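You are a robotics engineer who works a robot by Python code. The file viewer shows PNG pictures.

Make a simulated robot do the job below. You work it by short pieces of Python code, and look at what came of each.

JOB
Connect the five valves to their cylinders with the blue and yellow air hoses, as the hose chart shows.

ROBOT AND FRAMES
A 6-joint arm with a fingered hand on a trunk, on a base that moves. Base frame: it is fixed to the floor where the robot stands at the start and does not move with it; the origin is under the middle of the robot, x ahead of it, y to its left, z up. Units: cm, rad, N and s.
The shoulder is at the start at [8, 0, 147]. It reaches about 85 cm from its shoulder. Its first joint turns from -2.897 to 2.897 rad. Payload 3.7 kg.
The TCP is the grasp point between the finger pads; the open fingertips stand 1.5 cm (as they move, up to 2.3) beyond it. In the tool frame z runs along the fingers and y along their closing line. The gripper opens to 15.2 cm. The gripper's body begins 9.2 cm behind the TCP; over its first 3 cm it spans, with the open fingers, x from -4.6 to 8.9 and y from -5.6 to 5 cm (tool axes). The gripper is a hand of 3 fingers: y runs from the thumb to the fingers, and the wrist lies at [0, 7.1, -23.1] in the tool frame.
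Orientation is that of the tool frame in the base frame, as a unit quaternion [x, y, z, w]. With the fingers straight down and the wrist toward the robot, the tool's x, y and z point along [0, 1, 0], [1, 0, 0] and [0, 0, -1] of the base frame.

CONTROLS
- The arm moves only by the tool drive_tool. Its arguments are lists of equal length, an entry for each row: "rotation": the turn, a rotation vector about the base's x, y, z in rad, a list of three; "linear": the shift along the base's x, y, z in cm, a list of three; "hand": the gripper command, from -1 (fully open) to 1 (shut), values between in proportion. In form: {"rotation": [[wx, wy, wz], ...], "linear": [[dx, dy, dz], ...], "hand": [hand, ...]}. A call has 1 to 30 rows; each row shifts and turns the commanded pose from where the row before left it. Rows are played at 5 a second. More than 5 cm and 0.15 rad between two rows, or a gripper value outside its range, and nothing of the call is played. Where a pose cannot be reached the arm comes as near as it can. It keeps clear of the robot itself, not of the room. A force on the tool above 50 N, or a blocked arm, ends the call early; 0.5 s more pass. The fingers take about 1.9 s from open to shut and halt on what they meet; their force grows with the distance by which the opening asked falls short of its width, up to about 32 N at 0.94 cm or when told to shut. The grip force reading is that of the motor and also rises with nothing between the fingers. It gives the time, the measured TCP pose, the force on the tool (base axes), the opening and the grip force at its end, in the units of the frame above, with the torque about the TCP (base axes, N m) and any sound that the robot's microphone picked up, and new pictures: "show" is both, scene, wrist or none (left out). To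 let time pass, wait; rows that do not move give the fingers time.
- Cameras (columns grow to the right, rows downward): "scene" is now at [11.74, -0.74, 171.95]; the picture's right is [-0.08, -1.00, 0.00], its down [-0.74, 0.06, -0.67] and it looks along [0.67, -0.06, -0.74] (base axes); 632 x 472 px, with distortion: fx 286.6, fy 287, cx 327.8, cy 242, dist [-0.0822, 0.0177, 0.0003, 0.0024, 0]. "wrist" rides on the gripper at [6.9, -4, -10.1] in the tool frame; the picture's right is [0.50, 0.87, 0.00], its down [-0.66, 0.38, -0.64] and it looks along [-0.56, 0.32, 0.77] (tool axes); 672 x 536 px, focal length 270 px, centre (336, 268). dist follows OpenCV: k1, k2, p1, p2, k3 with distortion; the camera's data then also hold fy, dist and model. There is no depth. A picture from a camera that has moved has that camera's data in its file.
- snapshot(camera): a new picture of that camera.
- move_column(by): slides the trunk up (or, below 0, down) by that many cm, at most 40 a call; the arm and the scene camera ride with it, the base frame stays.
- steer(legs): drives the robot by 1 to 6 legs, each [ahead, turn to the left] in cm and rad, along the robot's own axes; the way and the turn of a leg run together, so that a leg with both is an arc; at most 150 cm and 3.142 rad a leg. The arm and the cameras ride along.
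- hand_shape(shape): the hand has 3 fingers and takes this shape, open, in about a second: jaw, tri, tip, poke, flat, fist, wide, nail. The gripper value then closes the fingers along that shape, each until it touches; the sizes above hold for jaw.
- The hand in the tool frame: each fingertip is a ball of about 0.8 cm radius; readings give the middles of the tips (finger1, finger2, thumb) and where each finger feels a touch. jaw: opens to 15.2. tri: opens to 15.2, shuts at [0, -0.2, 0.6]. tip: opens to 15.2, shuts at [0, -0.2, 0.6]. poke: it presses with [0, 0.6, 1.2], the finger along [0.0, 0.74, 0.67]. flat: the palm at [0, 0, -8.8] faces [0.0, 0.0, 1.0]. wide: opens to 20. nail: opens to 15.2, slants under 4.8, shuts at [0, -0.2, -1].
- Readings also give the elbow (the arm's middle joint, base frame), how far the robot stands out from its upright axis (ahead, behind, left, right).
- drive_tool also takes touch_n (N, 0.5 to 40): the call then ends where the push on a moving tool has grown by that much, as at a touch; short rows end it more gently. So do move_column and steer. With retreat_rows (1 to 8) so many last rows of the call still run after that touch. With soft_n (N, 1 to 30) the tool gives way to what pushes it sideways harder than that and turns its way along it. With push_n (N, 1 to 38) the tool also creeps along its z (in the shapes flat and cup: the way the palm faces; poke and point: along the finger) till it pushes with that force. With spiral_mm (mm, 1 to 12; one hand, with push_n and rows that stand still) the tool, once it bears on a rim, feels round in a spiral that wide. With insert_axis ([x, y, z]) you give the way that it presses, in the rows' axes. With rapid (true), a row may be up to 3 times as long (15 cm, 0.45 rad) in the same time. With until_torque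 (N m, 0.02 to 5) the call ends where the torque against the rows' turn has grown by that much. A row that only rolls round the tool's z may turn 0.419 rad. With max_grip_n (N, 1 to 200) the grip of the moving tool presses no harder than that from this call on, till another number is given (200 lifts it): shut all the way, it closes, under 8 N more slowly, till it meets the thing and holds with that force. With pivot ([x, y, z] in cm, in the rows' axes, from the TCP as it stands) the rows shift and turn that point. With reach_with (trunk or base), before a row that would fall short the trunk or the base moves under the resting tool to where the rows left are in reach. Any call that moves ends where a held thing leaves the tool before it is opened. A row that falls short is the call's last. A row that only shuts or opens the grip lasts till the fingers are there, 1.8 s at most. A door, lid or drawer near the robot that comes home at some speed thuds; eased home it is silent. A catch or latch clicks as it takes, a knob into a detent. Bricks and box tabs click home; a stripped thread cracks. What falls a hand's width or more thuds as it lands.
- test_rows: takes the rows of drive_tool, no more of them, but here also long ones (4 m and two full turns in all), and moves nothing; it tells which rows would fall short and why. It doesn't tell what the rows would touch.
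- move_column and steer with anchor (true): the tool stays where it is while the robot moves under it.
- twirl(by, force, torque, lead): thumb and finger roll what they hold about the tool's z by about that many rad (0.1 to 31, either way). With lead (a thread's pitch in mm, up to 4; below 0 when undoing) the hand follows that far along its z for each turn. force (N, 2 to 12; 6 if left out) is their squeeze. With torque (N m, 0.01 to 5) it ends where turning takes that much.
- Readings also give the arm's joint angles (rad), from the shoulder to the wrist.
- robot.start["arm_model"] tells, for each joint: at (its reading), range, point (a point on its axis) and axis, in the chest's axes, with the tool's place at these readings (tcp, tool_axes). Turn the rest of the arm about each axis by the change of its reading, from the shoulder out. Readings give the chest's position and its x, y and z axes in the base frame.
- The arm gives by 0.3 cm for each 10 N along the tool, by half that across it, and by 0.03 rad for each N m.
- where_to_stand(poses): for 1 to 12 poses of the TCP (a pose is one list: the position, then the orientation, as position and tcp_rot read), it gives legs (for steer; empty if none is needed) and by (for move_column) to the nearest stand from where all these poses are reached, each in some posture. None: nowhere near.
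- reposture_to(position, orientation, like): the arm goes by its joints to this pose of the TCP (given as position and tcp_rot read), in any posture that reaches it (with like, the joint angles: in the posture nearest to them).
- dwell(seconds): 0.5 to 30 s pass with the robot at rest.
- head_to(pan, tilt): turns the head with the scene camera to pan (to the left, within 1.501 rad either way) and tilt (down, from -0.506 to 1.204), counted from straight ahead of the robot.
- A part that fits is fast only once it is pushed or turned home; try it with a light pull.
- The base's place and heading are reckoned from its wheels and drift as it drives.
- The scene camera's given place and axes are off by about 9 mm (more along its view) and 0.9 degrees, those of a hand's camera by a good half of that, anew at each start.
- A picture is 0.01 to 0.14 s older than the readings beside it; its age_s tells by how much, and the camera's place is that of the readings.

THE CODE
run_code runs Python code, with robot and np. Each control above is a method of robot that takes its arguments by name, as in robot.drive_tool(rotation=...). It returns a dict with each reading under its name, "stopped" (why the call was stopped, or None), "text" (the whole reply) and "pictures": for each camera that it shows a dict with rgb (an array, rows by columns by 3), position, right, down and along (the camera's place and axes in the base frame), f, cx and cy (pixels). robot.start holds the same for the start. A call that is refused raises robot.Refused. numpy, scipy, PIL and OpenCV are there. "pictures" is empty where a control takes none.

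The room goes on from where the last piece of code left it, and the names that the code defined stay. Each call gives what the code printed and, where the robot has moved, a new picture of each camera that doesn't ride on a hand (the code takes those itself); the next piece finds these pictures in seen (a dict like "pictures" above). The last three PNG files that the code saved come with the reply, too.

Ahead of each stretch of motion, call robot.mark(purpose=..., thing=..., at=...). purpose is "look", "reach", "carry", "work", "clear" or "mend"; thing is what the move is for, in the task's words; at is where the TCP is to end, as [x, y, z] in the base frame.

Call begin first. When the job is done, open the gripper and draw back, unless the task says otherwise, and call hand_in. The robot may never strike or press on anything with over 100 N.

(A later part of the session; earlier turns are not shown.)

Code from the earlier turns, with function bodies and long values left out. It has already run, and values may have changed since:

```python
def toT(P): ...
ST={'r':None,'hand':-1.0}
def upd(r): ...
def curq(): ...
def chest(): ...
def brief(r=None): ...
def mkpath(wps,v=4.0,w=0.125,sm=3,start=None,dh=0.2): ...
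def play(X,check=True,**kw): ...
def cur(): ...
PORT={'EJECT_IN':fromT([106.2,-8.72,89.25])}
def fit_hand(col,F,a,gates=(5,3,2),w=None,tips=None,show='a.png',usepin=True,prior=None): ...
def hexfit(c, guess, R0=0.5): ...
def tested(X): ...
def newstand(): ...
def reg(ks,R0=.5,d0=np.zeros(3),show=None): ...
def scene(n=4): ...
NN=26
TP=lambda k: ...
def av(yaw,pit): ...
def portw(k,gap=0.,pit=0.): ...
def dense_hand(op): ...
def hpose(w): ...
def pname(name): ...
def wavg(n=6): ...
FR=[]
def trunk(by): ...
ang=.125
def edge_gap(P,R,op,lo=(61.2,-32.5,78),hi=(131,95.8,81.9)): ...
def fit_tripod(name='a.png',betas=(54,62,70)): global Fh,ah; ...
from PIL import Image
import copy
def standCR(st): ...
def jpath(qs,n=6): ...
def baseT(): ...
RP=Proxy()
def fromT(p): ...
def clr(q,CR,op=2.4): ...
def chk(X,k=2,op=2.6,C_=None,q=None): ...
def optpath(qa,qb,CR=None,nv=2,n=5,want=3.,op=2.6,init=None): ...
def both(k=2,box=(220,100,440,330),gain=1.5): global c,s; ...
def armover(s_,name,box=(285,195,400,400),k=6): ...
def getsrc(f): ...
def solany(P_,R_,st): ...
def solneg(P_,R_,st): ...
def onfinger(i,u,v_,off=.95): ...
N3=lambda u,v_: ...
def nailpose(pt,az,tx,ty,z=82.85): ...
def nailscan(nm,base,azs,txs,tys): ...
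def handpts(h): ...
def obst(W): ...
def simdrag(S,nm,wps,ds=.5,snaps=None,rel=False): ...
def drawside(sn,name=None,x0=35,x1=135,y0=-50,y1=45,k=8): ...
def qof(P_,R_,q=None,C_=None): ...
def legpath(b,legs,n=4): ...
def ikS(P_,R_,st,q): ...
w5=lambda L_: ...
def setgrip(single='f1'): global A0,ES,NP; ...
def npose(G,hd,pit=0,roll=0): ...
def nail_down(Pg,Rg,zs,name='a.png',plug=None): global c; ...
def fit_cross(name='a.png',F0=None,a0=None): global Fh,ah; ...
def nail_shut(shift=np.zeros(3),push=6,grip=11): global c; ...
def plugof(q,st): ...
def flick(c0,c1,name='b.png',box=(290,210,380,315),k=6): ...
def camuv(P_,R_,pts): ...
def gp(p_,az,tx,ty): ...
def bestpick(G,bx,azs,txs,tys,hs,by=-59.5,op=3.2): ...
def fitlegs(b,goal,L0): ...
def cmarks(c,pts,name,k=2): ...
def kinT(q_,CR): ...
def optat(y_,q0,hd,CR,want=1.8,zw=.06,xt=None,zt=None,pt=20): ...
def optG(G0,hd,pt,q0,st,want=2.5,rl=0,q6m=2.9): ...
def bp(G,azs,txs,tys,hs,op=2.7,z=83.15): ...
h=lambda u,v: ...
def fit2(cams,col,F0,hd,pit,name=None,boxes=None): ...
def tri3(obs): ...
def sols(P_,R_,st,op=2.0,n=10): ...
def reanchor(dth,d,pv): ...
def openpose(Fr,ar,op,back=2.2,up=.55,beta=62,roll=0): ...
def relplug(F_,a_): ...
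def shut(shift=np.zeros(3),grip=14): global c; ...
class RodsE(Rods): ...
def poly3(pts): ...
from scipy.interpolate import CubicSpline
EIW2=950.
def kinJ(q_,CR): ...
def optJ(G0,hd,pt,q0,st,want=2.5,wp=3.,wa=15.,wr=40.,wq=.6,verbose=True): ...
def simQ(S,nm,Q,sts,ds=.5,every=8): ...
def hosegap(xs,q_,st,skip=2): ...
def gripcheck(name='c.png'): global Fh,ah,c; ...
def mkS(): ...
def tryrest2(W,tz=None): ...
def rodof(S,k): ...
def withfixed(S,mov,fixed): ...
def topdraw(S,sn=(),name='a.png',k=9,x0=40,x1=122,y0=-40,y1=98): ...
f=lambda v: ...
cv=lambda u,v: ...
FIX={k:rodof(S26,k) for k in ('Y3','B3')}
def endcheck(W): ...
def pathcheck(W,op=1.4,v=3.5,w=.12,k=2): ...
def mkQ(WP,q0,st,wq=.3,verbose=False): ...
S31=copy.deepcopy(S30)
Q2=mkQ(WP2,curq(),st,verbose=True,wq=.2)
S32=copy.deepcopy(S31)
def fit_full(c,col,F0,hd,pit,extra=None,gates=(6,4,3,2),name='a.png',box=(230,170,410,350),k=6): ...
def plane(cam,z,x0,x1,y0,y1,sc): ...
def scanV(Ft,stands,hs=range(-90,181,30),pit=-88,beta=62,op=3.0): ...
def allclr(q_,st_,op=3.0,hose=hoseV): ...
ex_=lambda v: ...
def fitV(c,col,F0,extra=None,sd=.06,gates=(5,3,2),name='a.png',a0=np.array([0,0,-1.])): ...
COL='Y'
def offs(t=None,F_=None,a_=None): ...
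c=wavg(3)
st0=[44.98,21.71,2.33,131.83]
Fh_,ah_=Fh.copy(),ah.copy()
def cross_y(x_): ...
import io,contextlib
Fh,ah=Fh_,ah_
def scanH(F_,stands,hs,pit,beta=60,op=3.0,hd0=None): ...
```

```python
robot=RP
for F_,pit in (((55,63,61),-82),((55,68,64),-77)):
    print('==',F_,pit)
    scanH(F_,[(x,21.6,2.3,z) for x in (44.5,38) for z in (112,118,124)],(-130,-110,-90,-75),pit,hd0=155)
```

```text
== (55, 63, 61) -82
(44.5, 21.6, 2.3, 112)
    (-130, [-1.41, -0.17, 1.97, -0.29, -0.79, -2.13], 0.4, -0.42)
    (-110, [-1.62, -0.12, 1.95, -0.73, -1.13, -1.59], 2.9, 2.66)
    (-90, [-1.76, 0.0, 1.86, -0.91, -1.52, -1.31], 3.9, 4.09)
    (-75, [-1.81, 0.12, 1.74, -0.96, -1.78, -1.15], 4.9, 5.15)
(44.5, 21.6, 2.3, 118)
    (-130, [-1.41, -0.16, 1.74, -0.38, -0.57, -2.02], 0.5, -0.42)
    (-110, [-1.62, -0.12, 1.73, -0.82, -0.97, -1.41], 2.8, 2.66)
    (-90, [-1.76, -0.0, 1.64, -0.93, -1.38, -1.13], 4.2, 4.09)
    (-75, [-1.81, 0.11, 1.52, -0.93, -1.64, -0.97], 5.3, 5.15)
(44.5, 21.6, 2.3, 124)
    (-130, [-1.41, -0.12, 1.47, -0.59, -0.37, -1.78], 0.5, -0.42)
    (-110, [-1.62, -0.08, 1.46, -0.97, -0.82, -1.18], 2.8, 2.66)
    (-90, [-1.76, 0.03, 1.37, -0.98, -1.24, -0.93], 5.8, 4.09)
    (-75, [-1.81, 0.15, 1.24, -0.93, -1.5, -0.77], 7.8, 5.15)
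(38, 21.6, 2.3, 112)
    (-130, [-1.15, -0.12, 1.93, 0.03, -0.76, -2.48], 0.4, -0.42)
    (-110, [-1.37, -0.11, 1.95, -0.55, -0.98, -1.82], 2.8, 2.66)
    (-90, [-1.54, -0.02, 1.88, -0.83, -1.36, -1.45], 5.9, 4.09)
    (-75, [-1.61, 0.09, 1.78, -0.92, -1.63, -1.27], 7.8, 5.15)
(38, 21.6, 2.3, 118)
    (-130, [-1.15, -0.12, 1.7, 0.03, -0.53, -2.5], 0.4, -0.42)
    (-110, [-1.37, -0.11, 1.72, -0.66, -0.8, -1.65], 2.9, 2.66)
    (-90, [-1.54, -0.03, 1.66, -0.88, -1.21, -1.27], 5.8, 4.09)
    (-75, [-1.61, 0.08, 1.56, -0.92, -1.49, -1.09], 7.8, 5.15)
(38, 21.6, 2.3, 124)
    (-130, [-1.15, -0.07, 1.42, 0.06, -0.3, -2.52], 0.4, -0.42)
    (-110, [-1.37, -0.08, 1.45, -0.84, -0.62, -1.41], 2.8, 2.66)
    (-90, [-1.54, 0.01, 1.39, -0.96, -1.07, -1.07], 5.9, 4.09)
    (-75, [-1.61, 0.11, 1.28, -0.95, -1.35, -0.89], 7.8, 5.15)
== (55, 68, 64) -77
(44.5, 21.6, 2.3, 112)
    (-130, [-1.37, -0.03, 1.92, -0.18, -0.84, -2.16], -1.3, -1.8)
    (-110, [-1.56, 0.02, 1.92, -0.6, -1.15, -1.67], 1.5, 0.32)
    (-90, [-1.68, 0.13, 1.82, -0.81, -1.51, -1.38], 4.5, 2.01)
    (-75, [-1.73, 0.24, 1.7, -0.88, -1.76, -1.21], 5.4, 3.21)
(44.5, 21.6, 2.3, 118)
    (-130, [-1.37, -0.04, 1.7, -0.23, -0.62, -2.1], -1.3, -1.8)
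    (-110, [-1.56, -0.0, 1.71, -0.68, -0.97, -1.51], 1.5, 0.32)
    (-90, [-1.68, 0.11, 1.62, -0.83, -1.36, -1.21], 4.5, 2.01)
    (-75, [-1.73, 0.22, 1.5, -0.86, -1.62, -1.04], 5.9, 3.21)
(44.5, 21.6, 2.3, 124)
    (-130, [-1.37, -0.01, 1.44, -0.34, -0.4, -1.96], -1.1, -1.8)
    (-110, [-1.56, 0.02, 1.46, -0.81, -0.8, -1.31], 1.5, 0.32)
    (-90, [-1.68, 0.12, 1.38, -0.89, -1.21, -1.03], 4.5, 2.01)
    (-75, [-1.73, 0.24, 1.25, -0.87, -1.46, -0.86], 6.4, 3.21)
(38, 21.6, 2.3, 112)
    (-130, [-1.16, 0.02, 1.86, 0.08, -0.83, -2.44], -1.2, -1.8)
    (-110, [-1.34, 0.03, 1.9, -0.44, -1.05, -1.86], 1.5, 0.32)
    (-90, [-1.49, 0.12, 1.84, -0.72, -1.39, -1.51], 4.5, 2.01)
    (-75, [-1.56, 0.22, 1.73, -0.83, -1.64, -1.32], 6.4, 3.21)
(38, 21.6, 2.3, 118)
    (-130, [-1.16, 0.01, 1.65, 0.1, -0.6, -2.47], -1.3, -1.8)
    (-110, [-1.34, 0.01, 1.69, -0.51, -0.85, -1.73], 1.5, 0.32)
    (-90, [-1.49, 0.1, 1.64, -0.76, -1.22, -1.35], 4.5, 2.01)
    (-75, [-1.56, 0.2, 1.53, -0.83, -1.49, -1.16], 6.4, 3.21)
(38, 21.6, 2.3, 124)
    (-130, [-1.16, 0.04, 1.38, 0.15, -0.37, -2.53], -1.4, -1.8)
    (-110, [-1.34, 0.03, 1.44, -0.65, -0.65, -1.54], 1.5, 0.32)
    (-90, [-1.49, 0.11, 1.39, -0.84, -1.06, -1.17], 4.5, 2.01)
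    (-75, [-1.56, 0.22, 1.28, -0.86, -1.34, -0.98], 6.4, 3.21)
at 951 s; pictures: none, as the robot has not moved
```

```python
robot=RP
P,R=cur(); F_=toT(P+R@Fh); a_=toT(R@ah)
pts=np.array([(82.7,52.2,83.1),(80,52.1,83.6),(76,52,84.4),(70,51.6,84.7),(65,51.3,83.7),(61.5,51.2,82.3),(58,51.2,78),(55.8,51.2,70),(55,51.3,58),(54.4,51.5,45),F_-3*a_,F_],float)
s_=np.r_[0,np.cumsum(np.linalg.norm(np.diff(pts,axis=0),axis=1))]; print(s_[-1])
ya=CubicSpline(s_,pts)(np.linspace(0,s_[-1],NN))
FIX2={k:FIX[k].copy() for k in FIX}
for k in FIX2: 
    m=FIX2[k][:,0]<84; FIX2[k][m,2]=np.minimum(FIX2[k][m,2],82.7 if k=='B3' else 82.25)
S33=RodsE({'Ya':ya,'B4':rodof(S32,'B4'),**FIX2},fixed=('Y3','B3'),eiw=EIW2); S33.clamp('YaR',F_,a_); S33.clamp('YaL',ya[0],(ya[0]-ya[1])/np.linalg.norm(ya[0]-ya[1]))
for i in range(15): S33.step()
stA=[*baseT(),92.]; stB=[*baseT(),132.]; stC=[stA[0]+24.5*np.cos(np.radians(stA[2])),stA[1]+24.5*np.sin(np.radians(stA[2])),stA[2],132.]
qtr=optJ(np.array([44.5,44.5,50.]),-45,-72,np.array([-0.69,-0.07,2.42,0.42,-1.7,2.75]),stA,wq=2)
QA=[curq(),qtr]; S34=copy.deepcopy(S33); snA=simQ(S34,'YaR',[curq(),qtr,qtr,qtr],[stA,stA,[*stA[:3],112],stB])
print([hosegap(x_[::-1],qtr,st_) for x_,st_ in zip(snA,[stA,[*stA[:3],112],stB])],[allclr(qtr,(*stA[:3],z),1.4)[:2] for z in range(92,133,8)])
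S34.unclamp('YaL')
WPB=[((42,54,110),5,-15),((38,67,133),50,28),((34,74,148),62,44),((29,76,147),68,45),((29,76,134),66,42)]
QB=mkQ(WPB,qtr,stB,verbose=True,wq=.2); snB=simQ(S34,'YaR',QB,[stB]*len(QB)); print([hosegap(x_[::-1],q_,stB) for x_,q_ in zip(snB,QB[1:])])
topdraw(S34,snA+snB,x0=20)
for x_ in snA: print(x_[::-2].round(0).tolist())
```

```text
71.70356964941739
[-0.8  -0.06  2.4   0.32 -1.72  2.75] [44.7 44.4 50.1] [-40. -74.] 1
1 [45. 44. 50.] [-40. -74.] load [ 46.  -7. -10. 125. -88.] tail [82.7 52.2 83.1] [  2. -11.]
2 [45. 44. 70.] [-40. -74.] load [ 38. -10. -10. 237. -86.] tail [82.7 52.2 83.1] [  2. -11.]
3 [45. 44. 90.] [-40. -74.] load [ 35.  -7. -10. 292. -47.] tail [82.7 52.2 83.1] [  2. -11.]
[(np.float64(0.8), 23, np.float64(10.4)), (np.float64(1.2), 20, np.float64(11.3)), (np.float64(1.3), 20, np.float64(11.4))] [(np.float64(14.2), np.float64(12.5)), (np.float64(13.2), np.float64(8.0)), (np.float64(13.6), np.float64(6.6)), (np.float64(15.5), np.float64(7.1)), (np.float64(20.4), np.float64(11.9)), (np.float64(26.7), np.float64(16.0))]
[-1.71  0.28  2.48 -0.72 -1.92  1.92] [ 42.   54.3 109.7] [  3. -13.] 7
[-1.69  0.61  2.48 -0.48 -1.74  0.91] [ 37.8  67.4 133. ] [44. 28.] -10
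[-1.58  0.91  2.27 -0.08 -1.55  0.79] [ 33.9  74.  147.9] [59. 45.] -7
[-1.64  0.87  2.23  0.   -1.43  0.87] [ 28.7  75.8 146.8] [64. 45.] 0
[-1.66  0.53  2.25 -0.06 -1.19  0.86] [ 28.9  76.1 134.2] [64. 42.] -5
1 [ 42.  54. 110.] [  3. -13.] load [ 34.  -2. -43. 327. -23.] tail [81.7 52.1 83.9] [-2. 12.]
2 [ 38.  67. 133.] [44. 28.] load [-29. -10. -65. 348.  64.] tail [67.6 54.3 82.5] [-16.   1.]
3 [ 34.  74. 148.] [59. 45.] load [-3201. -1007. -1921.  2089.  1099.] tail [34.6 70.1 79. ] [-26. -88.]
4 [ 29.  76. 147.] [64. 45.] load [-58.  -2. -59. 233.  10.] tail [28.5 72.5 77.9] [-17. -89.]
5 [ 29.  76. 134.] [64. 42.] load [-57.  -1. -61. 244.   4.] tail [27.4 73.  65.3] [ 99. -90.]
[(np.float64(1.5), 20, np.float64(11.4)), (np.float64(1.4), 20, np.float64(10.7)), (np.float64(1.4), 20, np.float64(9.6)), (np.float64(1.4), 20, np.float64(9.5)), (np.float64(1.4), 20, np.float64(9.9))]
[[45.0, 44.0, 48.0], [44.0, 46.0, 53.0], [43.0, 50.0, 56.0], [44.0, 56.0, 58.0], [48.0, 59.0, 61.0], [51.0, 59.0, 66.0], [54.0, 58.0, 70.0], [56.0, 55.0, 75.0], [59.0, 53.0, 80.0], [63.0, 51.0, 83.0], [69.0, 51.0, 84.0], [74.0, 52.0, 84.0], [80.0, 52.0, 84.0]]
[[45.0, 44.0, 68.0], [43.0, 46.0, 73.0], [41.0, 51.0, 73.0], [40.0, 55.0, 70.0], [44.0, 58.0, 66.0], [50.0, 58.0, 66.0], [54.0, 57.0, 70.0], [57.0, 55.0, 74.0], [59.0, 54.0, 79.0], [63.0, 52.0, 83.0], [68.0, 52.0, 84.0], [74.0, 52.0, 84.0], [80.0, 52.0, 84.0]]
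[[45.0, 44.0, 88.0], [43.0, 46.0, 93.0], [39.0, 50.0, 92.0], [38.0, 52.0, 87.0], [39.0, 54.0, 81.0], [42.0, 54.0, 77.0], [48.0, 54.0, 75.0], [53.0, 54.0, 77.0], [58.0, 53.0, 80.0], [63.0, 53.0, 83.0], [68.0, 52.0, 84.0], [74.0, 52.0, 84.0], [80.0, 52.0, 84.0]]
at 951 s; pictures: a.png
```

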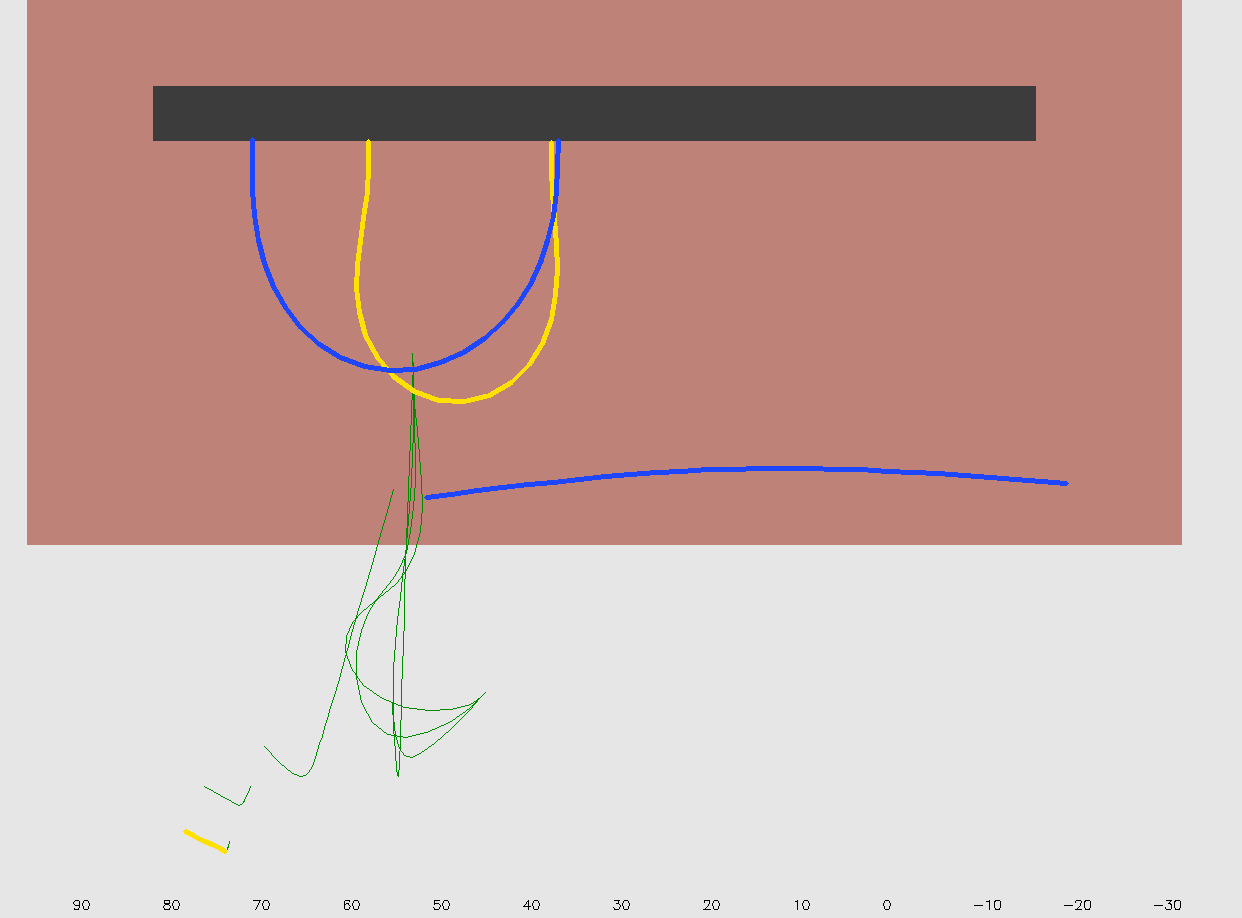

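```python
robot=RP
CURP='1IN'
X=mkpath([(P_,R_,None) for P_,R_ in jpath([curq(),qtr])],v=3.,w=.11); tested(X)
robot.mark(purpose="carry",thing=pname('1IN'),at=hpose(portw('1IN',-1.3))[0].tolist())
c_old=c
r=play(X); brief()
if not r['stopped']:
    r=trunk(40); gripcheck(); print(offs()); s=scene(3); Image.fromarray(s['rgb']).resize((1264,944),Image.LANCZOS).save('b.png')
```

```text
t 953.4 stop None P [53.389, 32.89, 50.29] F [-0.2, -0.3, 0.4] w 1.09 ff 9.8 q [-0.803, -0.063, 0.0, 2.4, 0.323, -1.724, 2.747] chest z 92.01
   fingertips [[1.0, 0.55, 0.66], [-0.73, 0.36, 0.44], [0.01, -1.71, 0.53]]
   touch [[0.76, 0.09, 0.66], [-0.4, -0.01, 0.54], [0.07, -1.18, 0.6]]
   joints allow a turn about the tool's z of [0.175, -0.524]
t 958.8 stop None P [53.29, 32.88, 90.02] F [0.9, -0.3, -0.5] w 1.19 ff 10.5 q [-0.799, -0.061, 0.0, 2.4, 0.326, -1.73, 2.745] chest z 131.87
   fingertips [[1.0, 0.55, 0.66], [-0.75, 0.32, 0.53], [0.01, -1.71, 0.53]]
   touch [[0.73, 0.07, 0.69], [-0.37, 0.0, 0.48], [0.1, -1.02, 0.56]]
inhand F [ 0.47 -0.27  1.79] a [0.17 0.12 0.98] beta 78.0 lat -1.2 d [1.18 1.25 1.29] back [0.92 1.37 1.49] n 47 15 rms 0.53
d23 2.17 offset(touch) 0.29 offset(fit) 0.66 top 1.14 True
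[0.66 0.28 0.86]
at 959 s; pictures: scene, c.png, a.png, b.png
```

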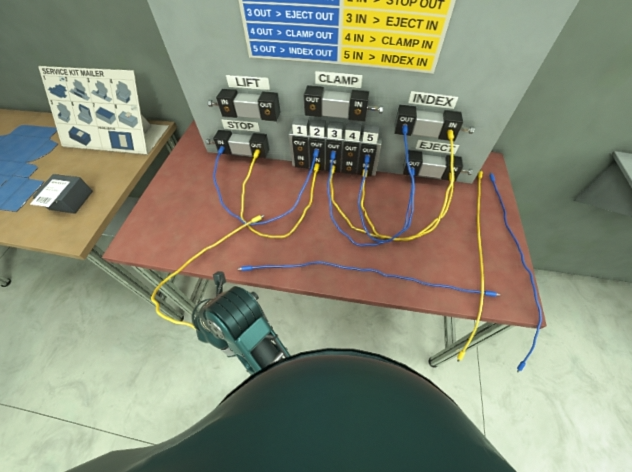

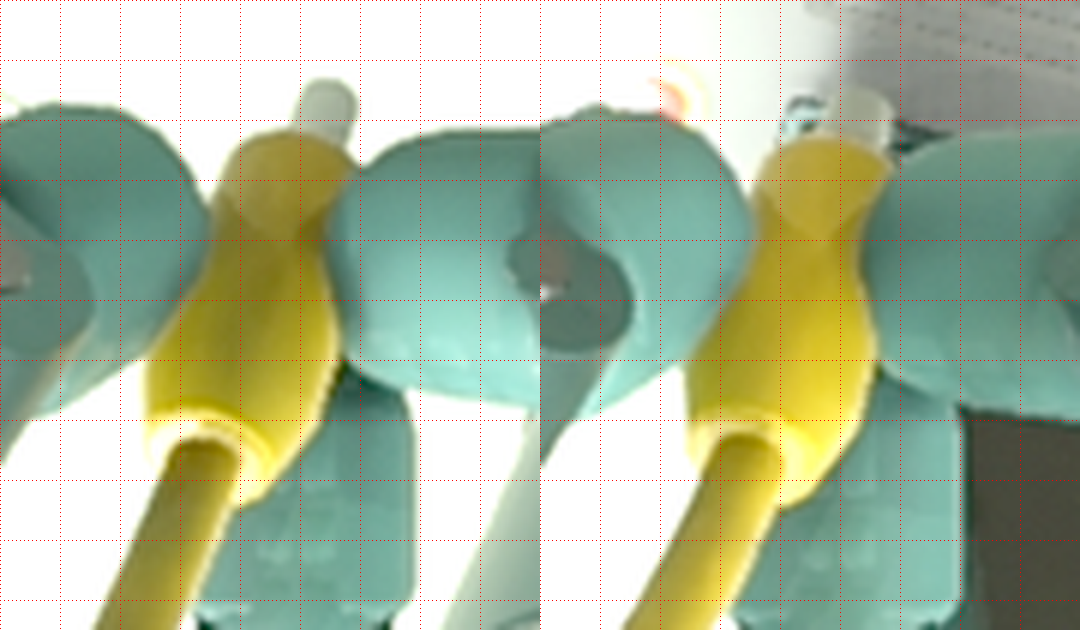

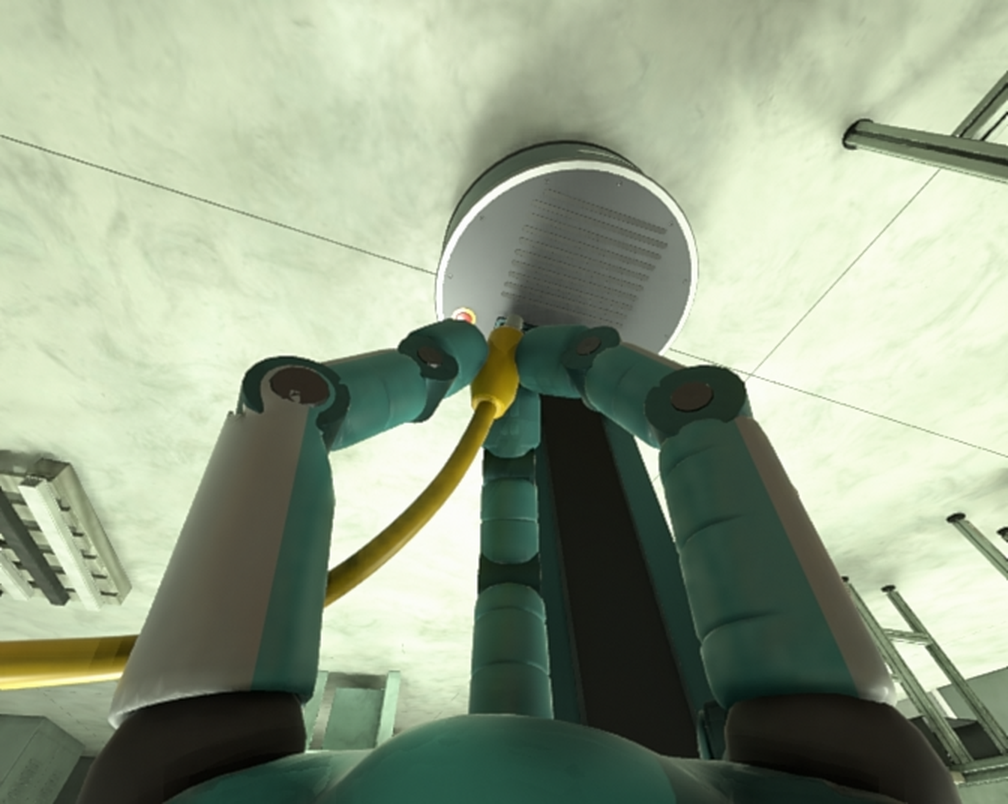

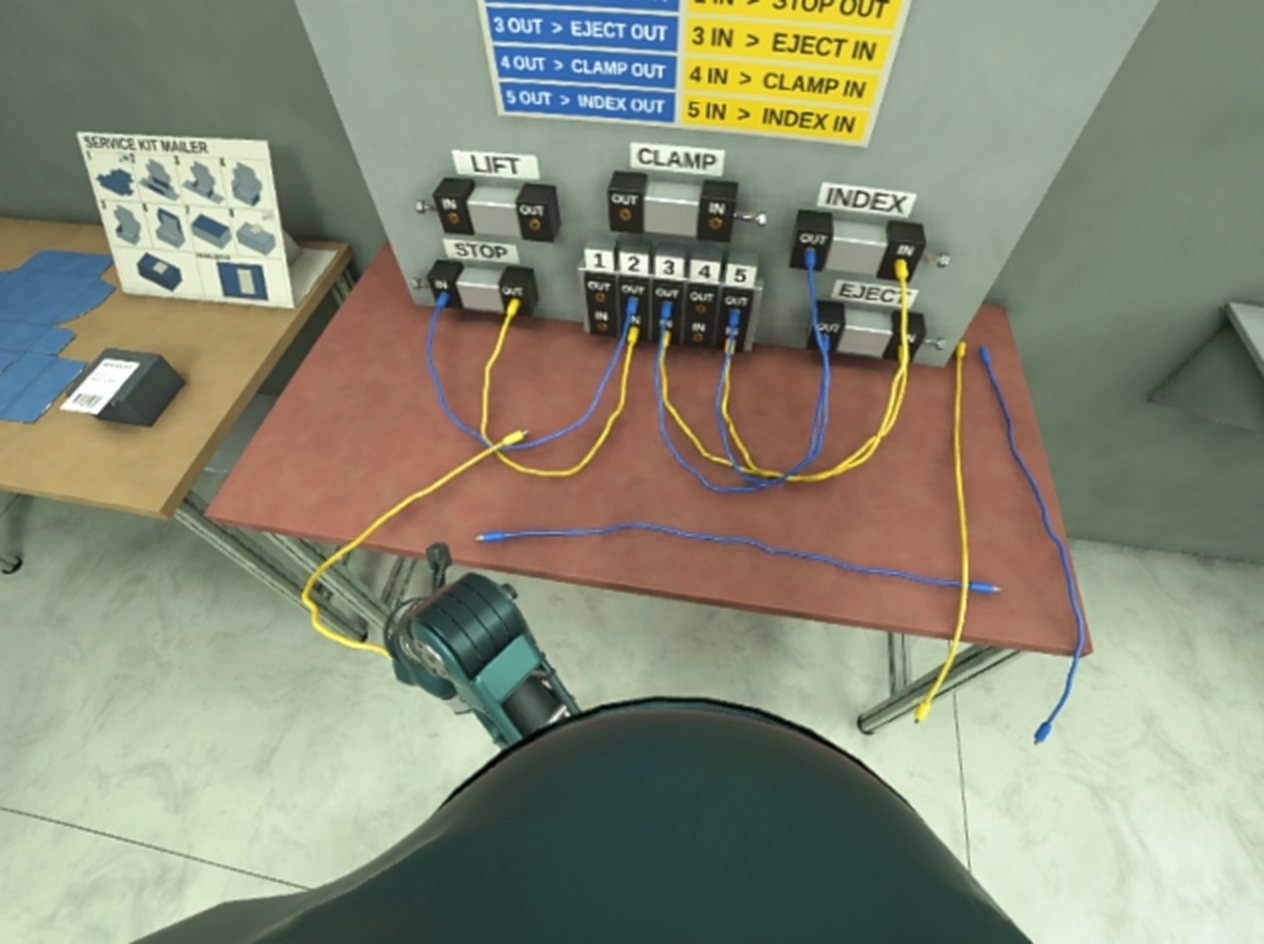

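```python
robot=RP
WPB=[((42,54,110),5,-15),((39,68,133),50,28),((38,76,150),62,44),((30,78,149),68,45),((29,78,136),66,42)]
QB=mkQ(WPB,curq(),stB,verbose=True,wq=.2)
J=jpath(QB); X=mkpath([(P_,R_,None,3.8 if i<12 else 2.8) for i,(P_,R_) in enumerate(J)],v=3.6,w=.12); print(len(X)); tested(X)
c_old=c
r=play(X); brief(); gripcheck(); print(offs()); s=scene(3); Image.fromarray(s['rgb']).resize((1264,944),Image.LANCZOS).save('b.png')
```

```text
[-1.71  0.26  2.48 -0.72 -1.92  1.86] [ 42.   54.4 109.8] [  3. -14.] 3
[-1.6   0.57  2.48 -0.34 -1.65  0.89] [ 38.9  68.3 132.9] [44. 28.] -9
[-1.41  0.95  2.17  0.15 -1.45  0.76] [ 37.8  76.  150.1] [59. 45.] -5
[-1.51  0.91  2.13  0.25 -1.34  0.79] [ 30.1  78.1 148.9] [68. 45.] 0
[-1.6   0.57  2.17  0.07 -1.09  0.78] [ 28.9  78.  135.9] [64. 42.] -3
37
t 967.2 stop None P [46.438, 69.408, 136.0] F [-0.4, -1.0, -0.6] w 1.12 ff 9.8 q [-1.604, 0.574, 0.0, 2.168, 0.07, -1.098, 0.785] chest z 131.88
   fingertips [[1.0, 0.55, 0.66], [-0.73, 0.43, 0.64], [0.01, -1.62, 0.57]]
   touch [[0.72, 0.07, 0.76], [-0.31, 0.07, 0.54], [0.07, -1.14, 0.63]]
   joints allow a turn about the tool's z of [1.047, -4.189]
inhand F [ 0.59 -0.26  1.87] a [0.22 0.08 0.97] beta 76.8 lat 2.4 d [1.11 1.29 1.28] back [1.02 1.43 1.5 ] n 54 16 rms 0.51
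d23 2.18 offset(touch) 0.24 offset(fit) 0.67 top 1.14 True
[0.68 0.25 0.85]
at 969 s; pictures: scene, c.png, a.png, b.png
```

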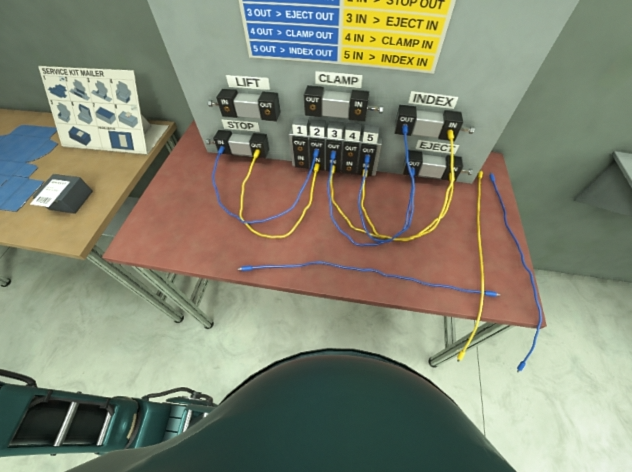

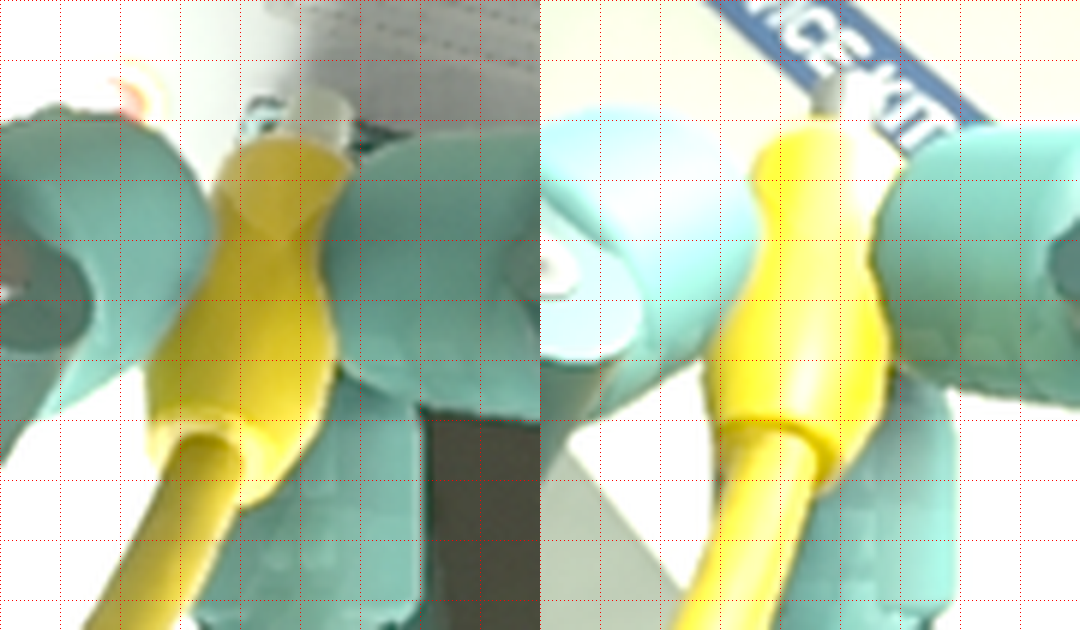

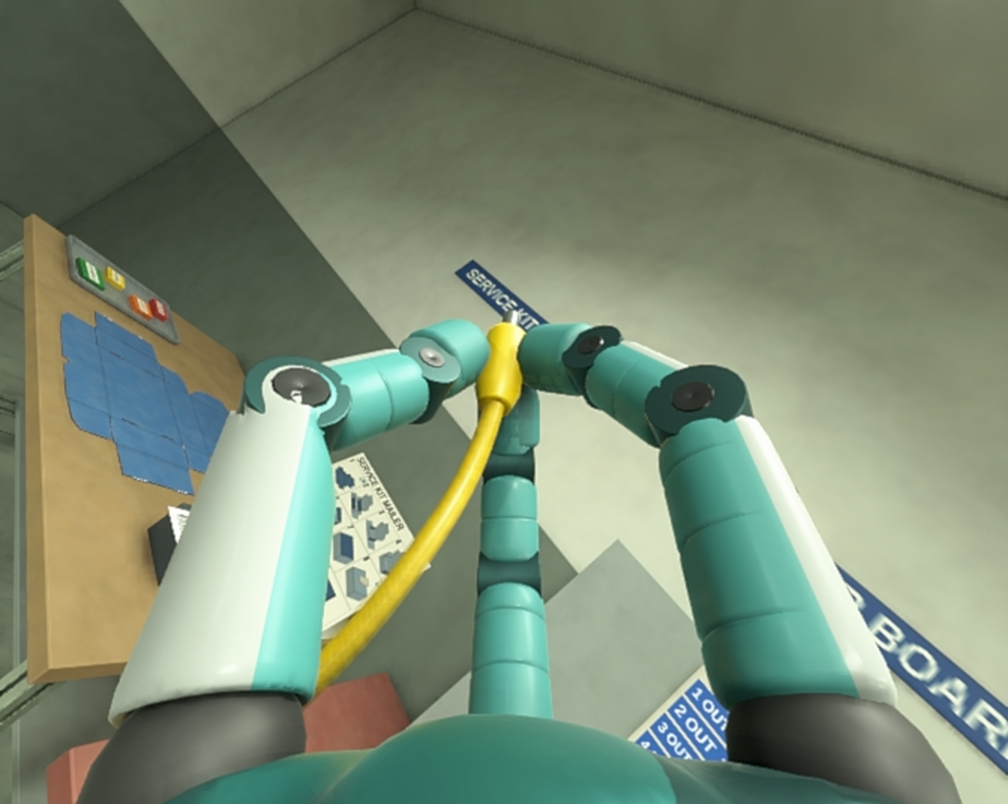

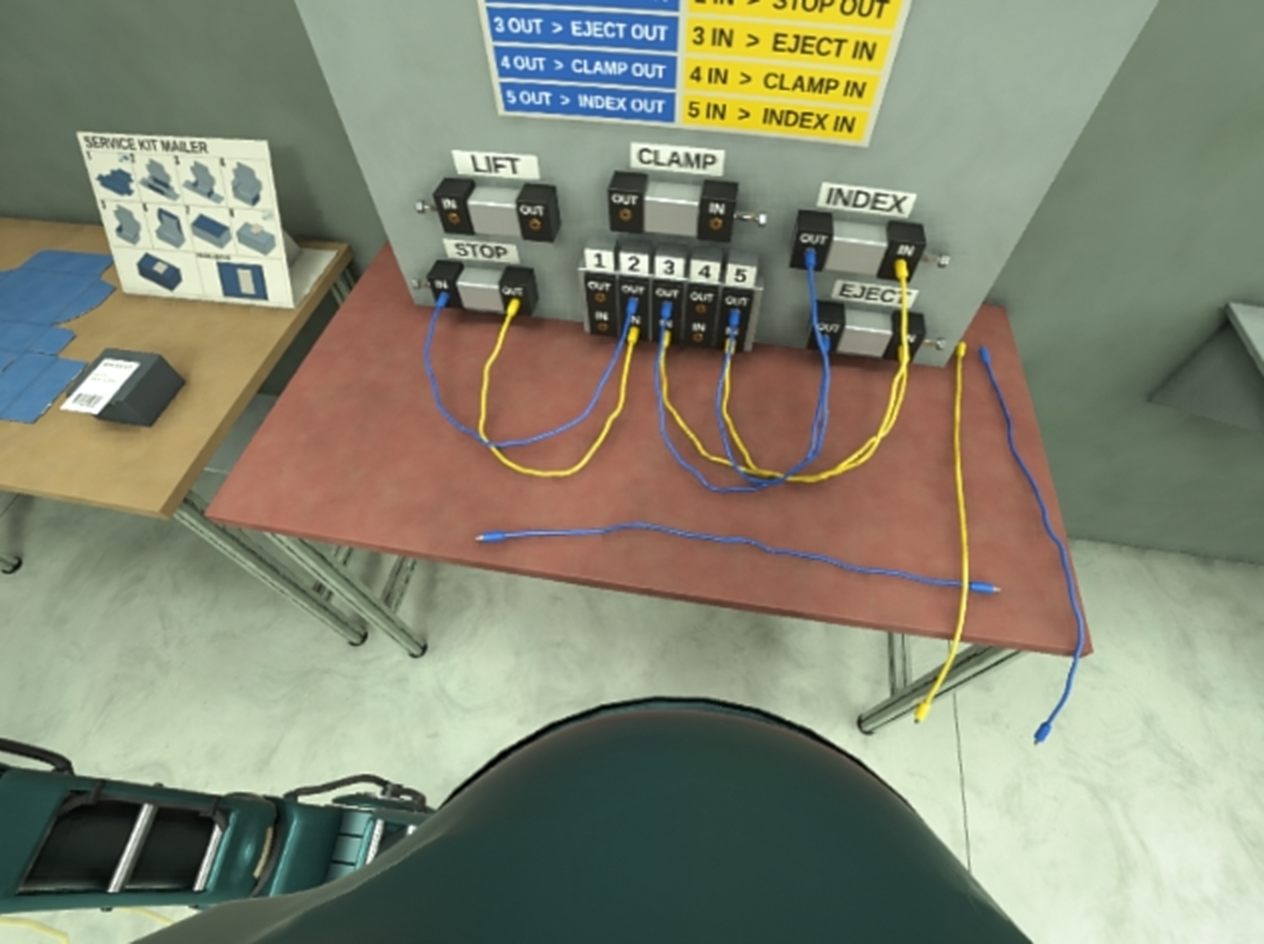

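```python
robot=RP
stC=[stA[0]+22.5*np.cos(np.radians(stA[2])),stA[1]+22.5*np.sin(np.radians(stA[2])),stA[2],131.9]
WPC=[((66,77,123),48,36),((86,72,110),20,22),((93,58,101),2,12),((96,47,92),-4,6)]
QC=mkQ(WPC,curq(),stC,verbose=True,wq=.2)
r=upd(robot.steer(legs=[[22.5,0]])); print(r['stopped'],r['fingertips'],r['finger_force']); newstand(); print(baseT())
if not r['stopped'] and r['grip_width']>.8:
    X=mkpath([(P_,R_,None) for P_,R_ in jpath([curq()]+QC[1:])],v=3.6,w=.11); print(len(X)); tested(X)
    c_old=c
    r=play(X); brief(); gripcheck(); print(offs()); s=scene(3); Image.fromarray(s['rgb']).resize((1264,944),Image.LANCZOS).save('b.png'); cmarks(c,[TP(k) for k in PORT],'a.png')
```

```text
[-1.45  0.35  2.04 -0.22 -0.87  1.03] [ 65.9  76.9 123. ] [47. 36.] -5
[-1.15  0.36  1.69 -0.41 -0.75  1.41] [ 85.9  72.  109.9] [20. 22.] -2
[-0.96  0.2   1.74 -0.49 -0.81  1.64] [ 92.9  58.  100.9] [ 2. 12.] -1
[-0.75  0.05  1.67 -0.42 -0.67  1.64] [95.9 47.  92. ] [-5.  7.] -3
None [[1.0, 0.55, 0.66], [-0.73, 0.43, 0.64], [0.01, -1.62, 0.57]] 9.9
[42.16 21.63  2.45]
25
t 980.2 stop None P [104.142, 23.948, 92.14] F [0.5, 1.0, -0.5] w 1.16 ff 10.2 q [-0.75, 0.061, 0.0, 1.665, -0.431, -0.67, 1.651] chest z 131.92
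   fingertips [[1.0, 0.55, 0.66], [-0.7, 0.41, 0.52], [0.01, -1.62, 0.57]]
   touch [[0.65, 0.07, 0.69], [-0.17, 0.1, 0.47], [0.1, -1.11, 0.61]]
   joints allow a turn about the tool's z of [0.349, -5.411]
inhand F [ 0.42 -0.32  1.88] a [0.1  0.04 0.99] beta 83.7 lat 0.8 d [1.16 1.25 1.27] back [1.12 1.44 1.4 ] n 52 13 rms 0.36
d23 2.15 offset(touch) 0.32 offset(fit) 0.65 top 1.14 True
[0.66 0.26 0.87]
at 982 s; pictures: scene, c.png, b.png, a.png
```

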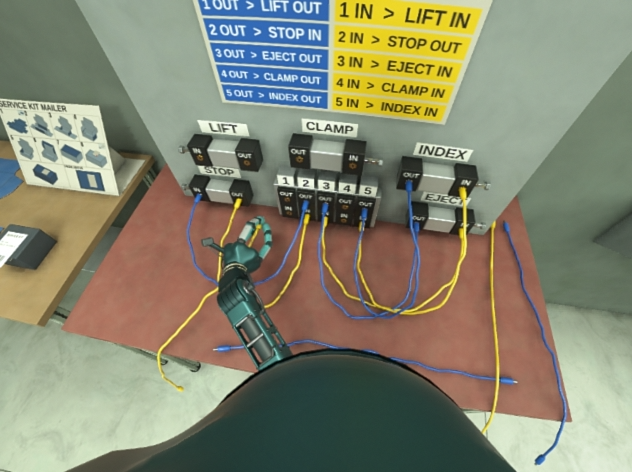

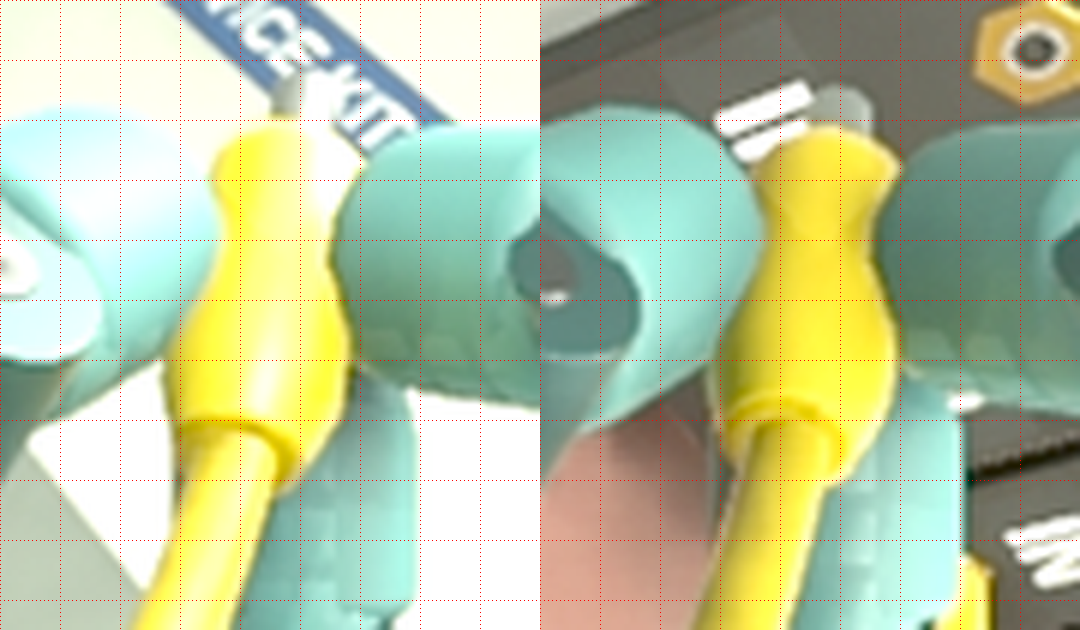

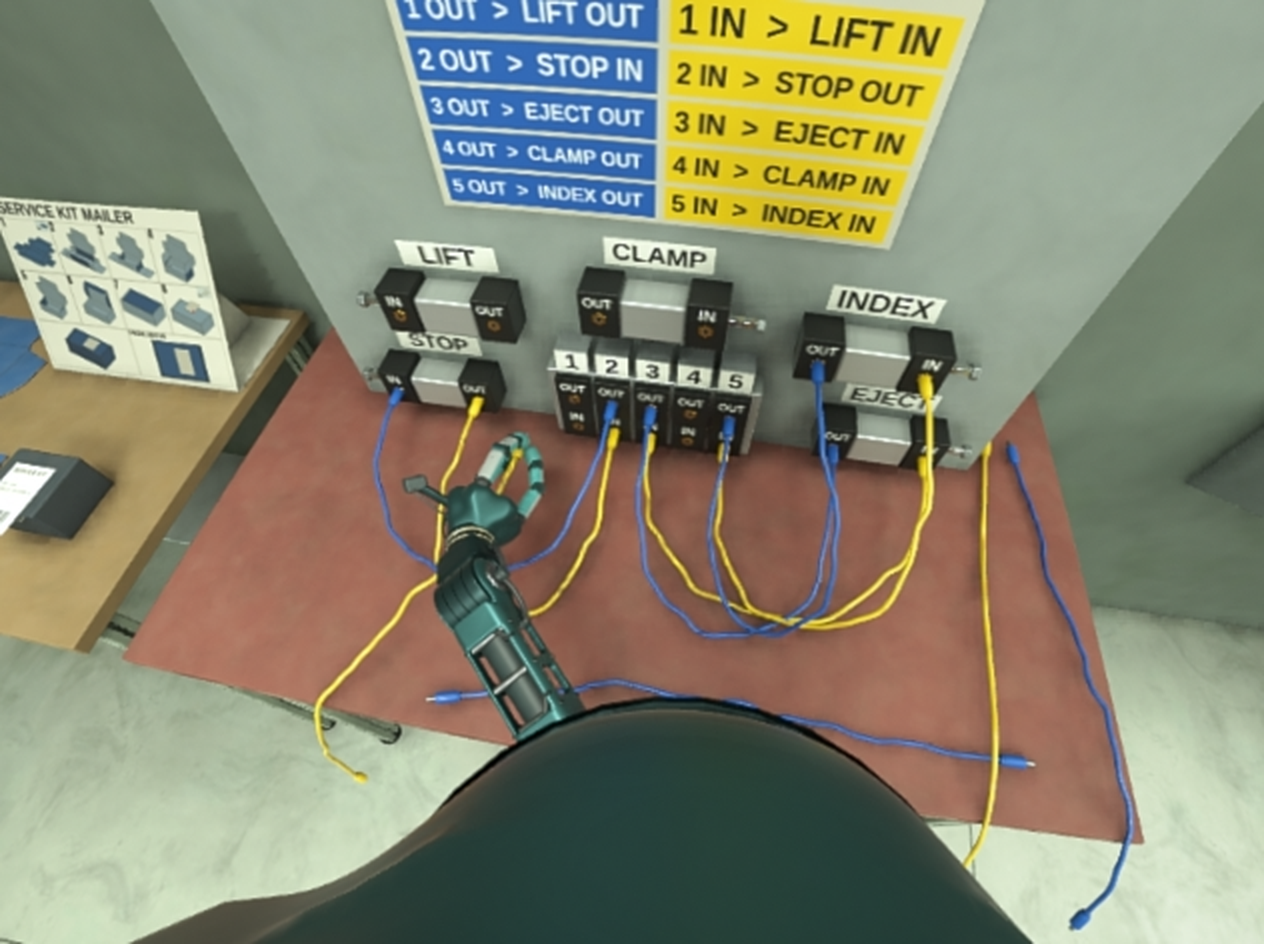

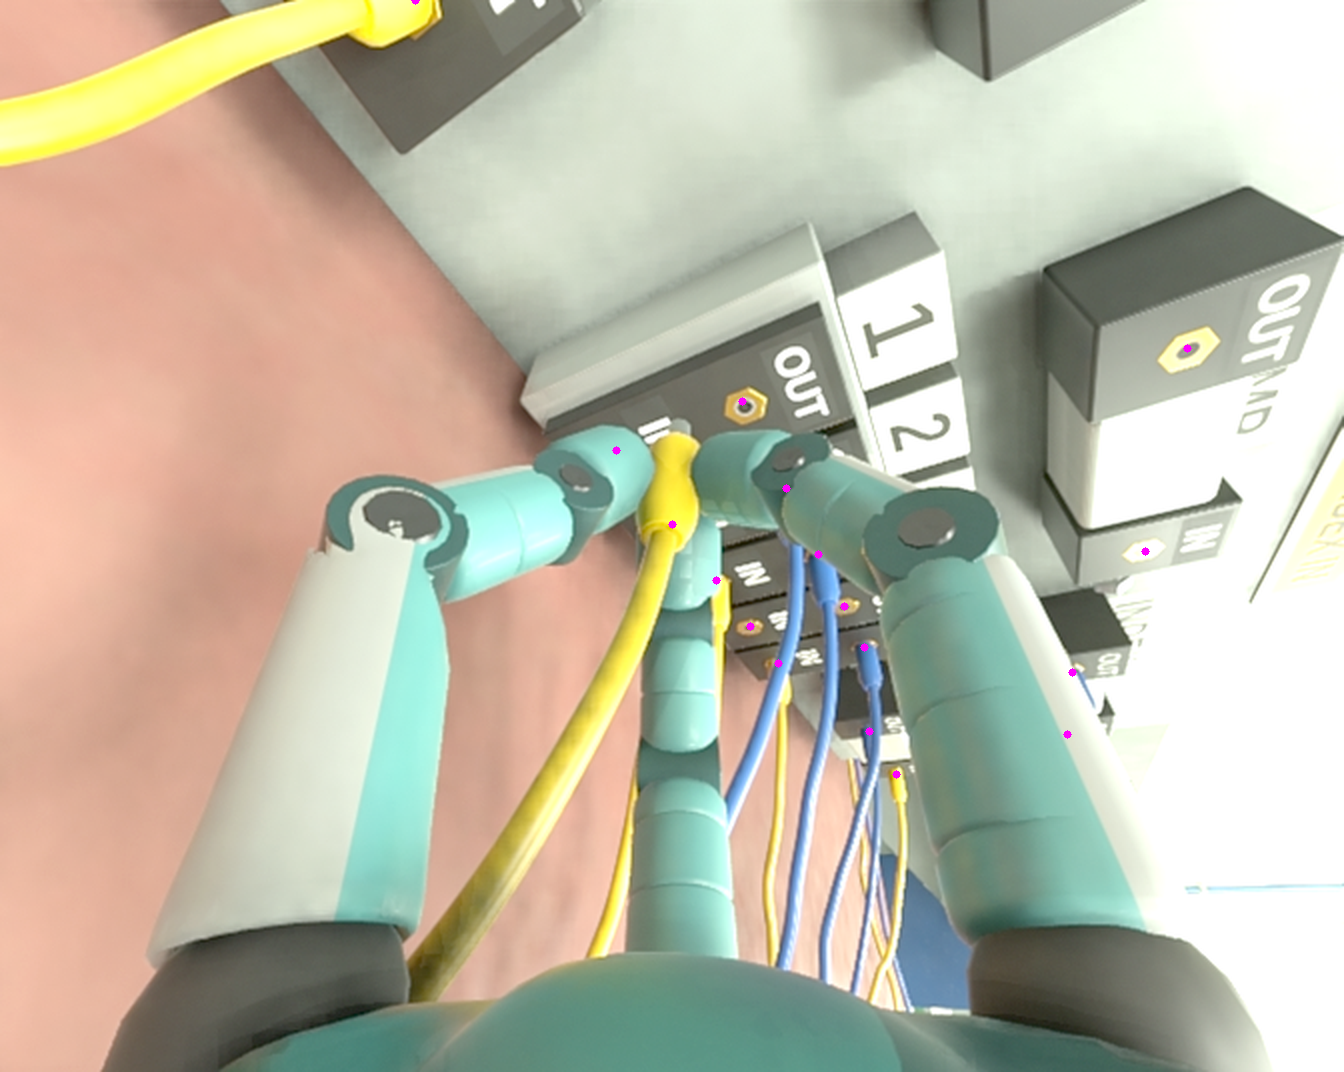

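```python
robot=RP
st=[*baseT(),chest()[0][2]]
fit_tripod('a.png',betas=(72,78,84)); print(offs())
for pit in (0,-4,-8):
    for ro in (0,15,-15):
        Pp,Rp=hpose(np.r_[portw('1IN',-1.3,pit),ro]); hp=dense_hand(1.2); W=toT(Pp+hp[:,:3]@Rp.T); g=W[:,2]-hp[:,3]-81.9
        q_,e,k,cl=ikS(Pp,Rp,st,curq()); print(pit,ro,'f2',g[9:18].min().round(1),'thumb',g[18:27].min().round(1),'body',g[27:].round(1),q_.round(2),e,clr(q_,standCR(st),1.2)['arm-table'].round(1))
d=reg(['1OUT','CLAMP_OUT','CLAMP_IN','4OUT','4IN'],R0=.6)
print([toT(hexfit(c,PORT[k],.5)-PORT[k]).round(2) for k in ['1OUT','CLAMP_OUT']])
```

```text
inhand F [ 0.42 -0.34  1.89] a [0.11 0.03 0.99] beta 83.8 lat 1.3 d [1.17 1.26 1.26] back [1.13 1.46 1.4 ] n 51 15 rms 0.23
d23 2.15 offset(touch) 0.32 offset(fit) 0.64 top 1.14 True
world [97.8  47.29 92.08] [-6.6  -0.22]
[0.65 0.26 0.87]
0 0 f2 1.1 thumb 1.0 body [0.8 7.5 3.1 4.7] [-0.38  0.17  1.27  0.57 -0.35  0.6 ] 0.0 3.2
0 15 f2 -0.0 thumb 2.1 body [0.7 9.1 2.4 2.9] [-0.34  0.17  1.2   1.36 -0.31  0.01] 0.0 2.8
0 -15 f2 2.3 thumb 0.1 body [0.8 5.4 3.6 6. ] [-0.42  0.18  1.31  0.07 -0.48  0.89] 0.0 3.5
-4 0 f2 1.5 thumb 1.5 body [1.7 8.3 4.5 6.4] [-0.37  0.17  1.34  0.46 -0.46  0.74] 0.0 4.5
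-4 15 f2 0.4 thumb 2.5 body [1.6 9.9 3.8 4.6] [-0.34  0.16  1.28  1.03 -0.36  0.39] 0.0 4.0
-4 -15 f2 2.7 thumb 0.6 body [1.7 6.3 5.  7.7] [-0.42  0.19  1.36  0.1  -0.6   0.89] 0.0 4.8
-8 0 f2 2.0 thumb 1.9 body [2.7 9.1 5.8 8. ] [-0.37  0.18  1.39  0.41 -0.58  0.84] 0.0 5.7
-8 15 f2 0.9 thumb 2.9 body [ 2.6 10.7  5.1  6.3] [-0.33  0.16  1.34  0.82 -0.45  0.64] 0.0 5.3
-8 -15 f2 3.1 thumb 1.0 body [2.7 7.1 6.3 9.4] [-0.41  0.2   1.41  0.12 -0.72  0.9 ] 0.0 6.1
shift [-0.12  0.08  0.03] res [-0.8 -2.9 -1.   0.5  8.2  2.5  0.3 -0.2  1.  -0.3]
[array([-0.  , -0.3 , -0.04]), array([-0.  , -0.02,  0.16])]
at 982 s; pictures: a.png
```

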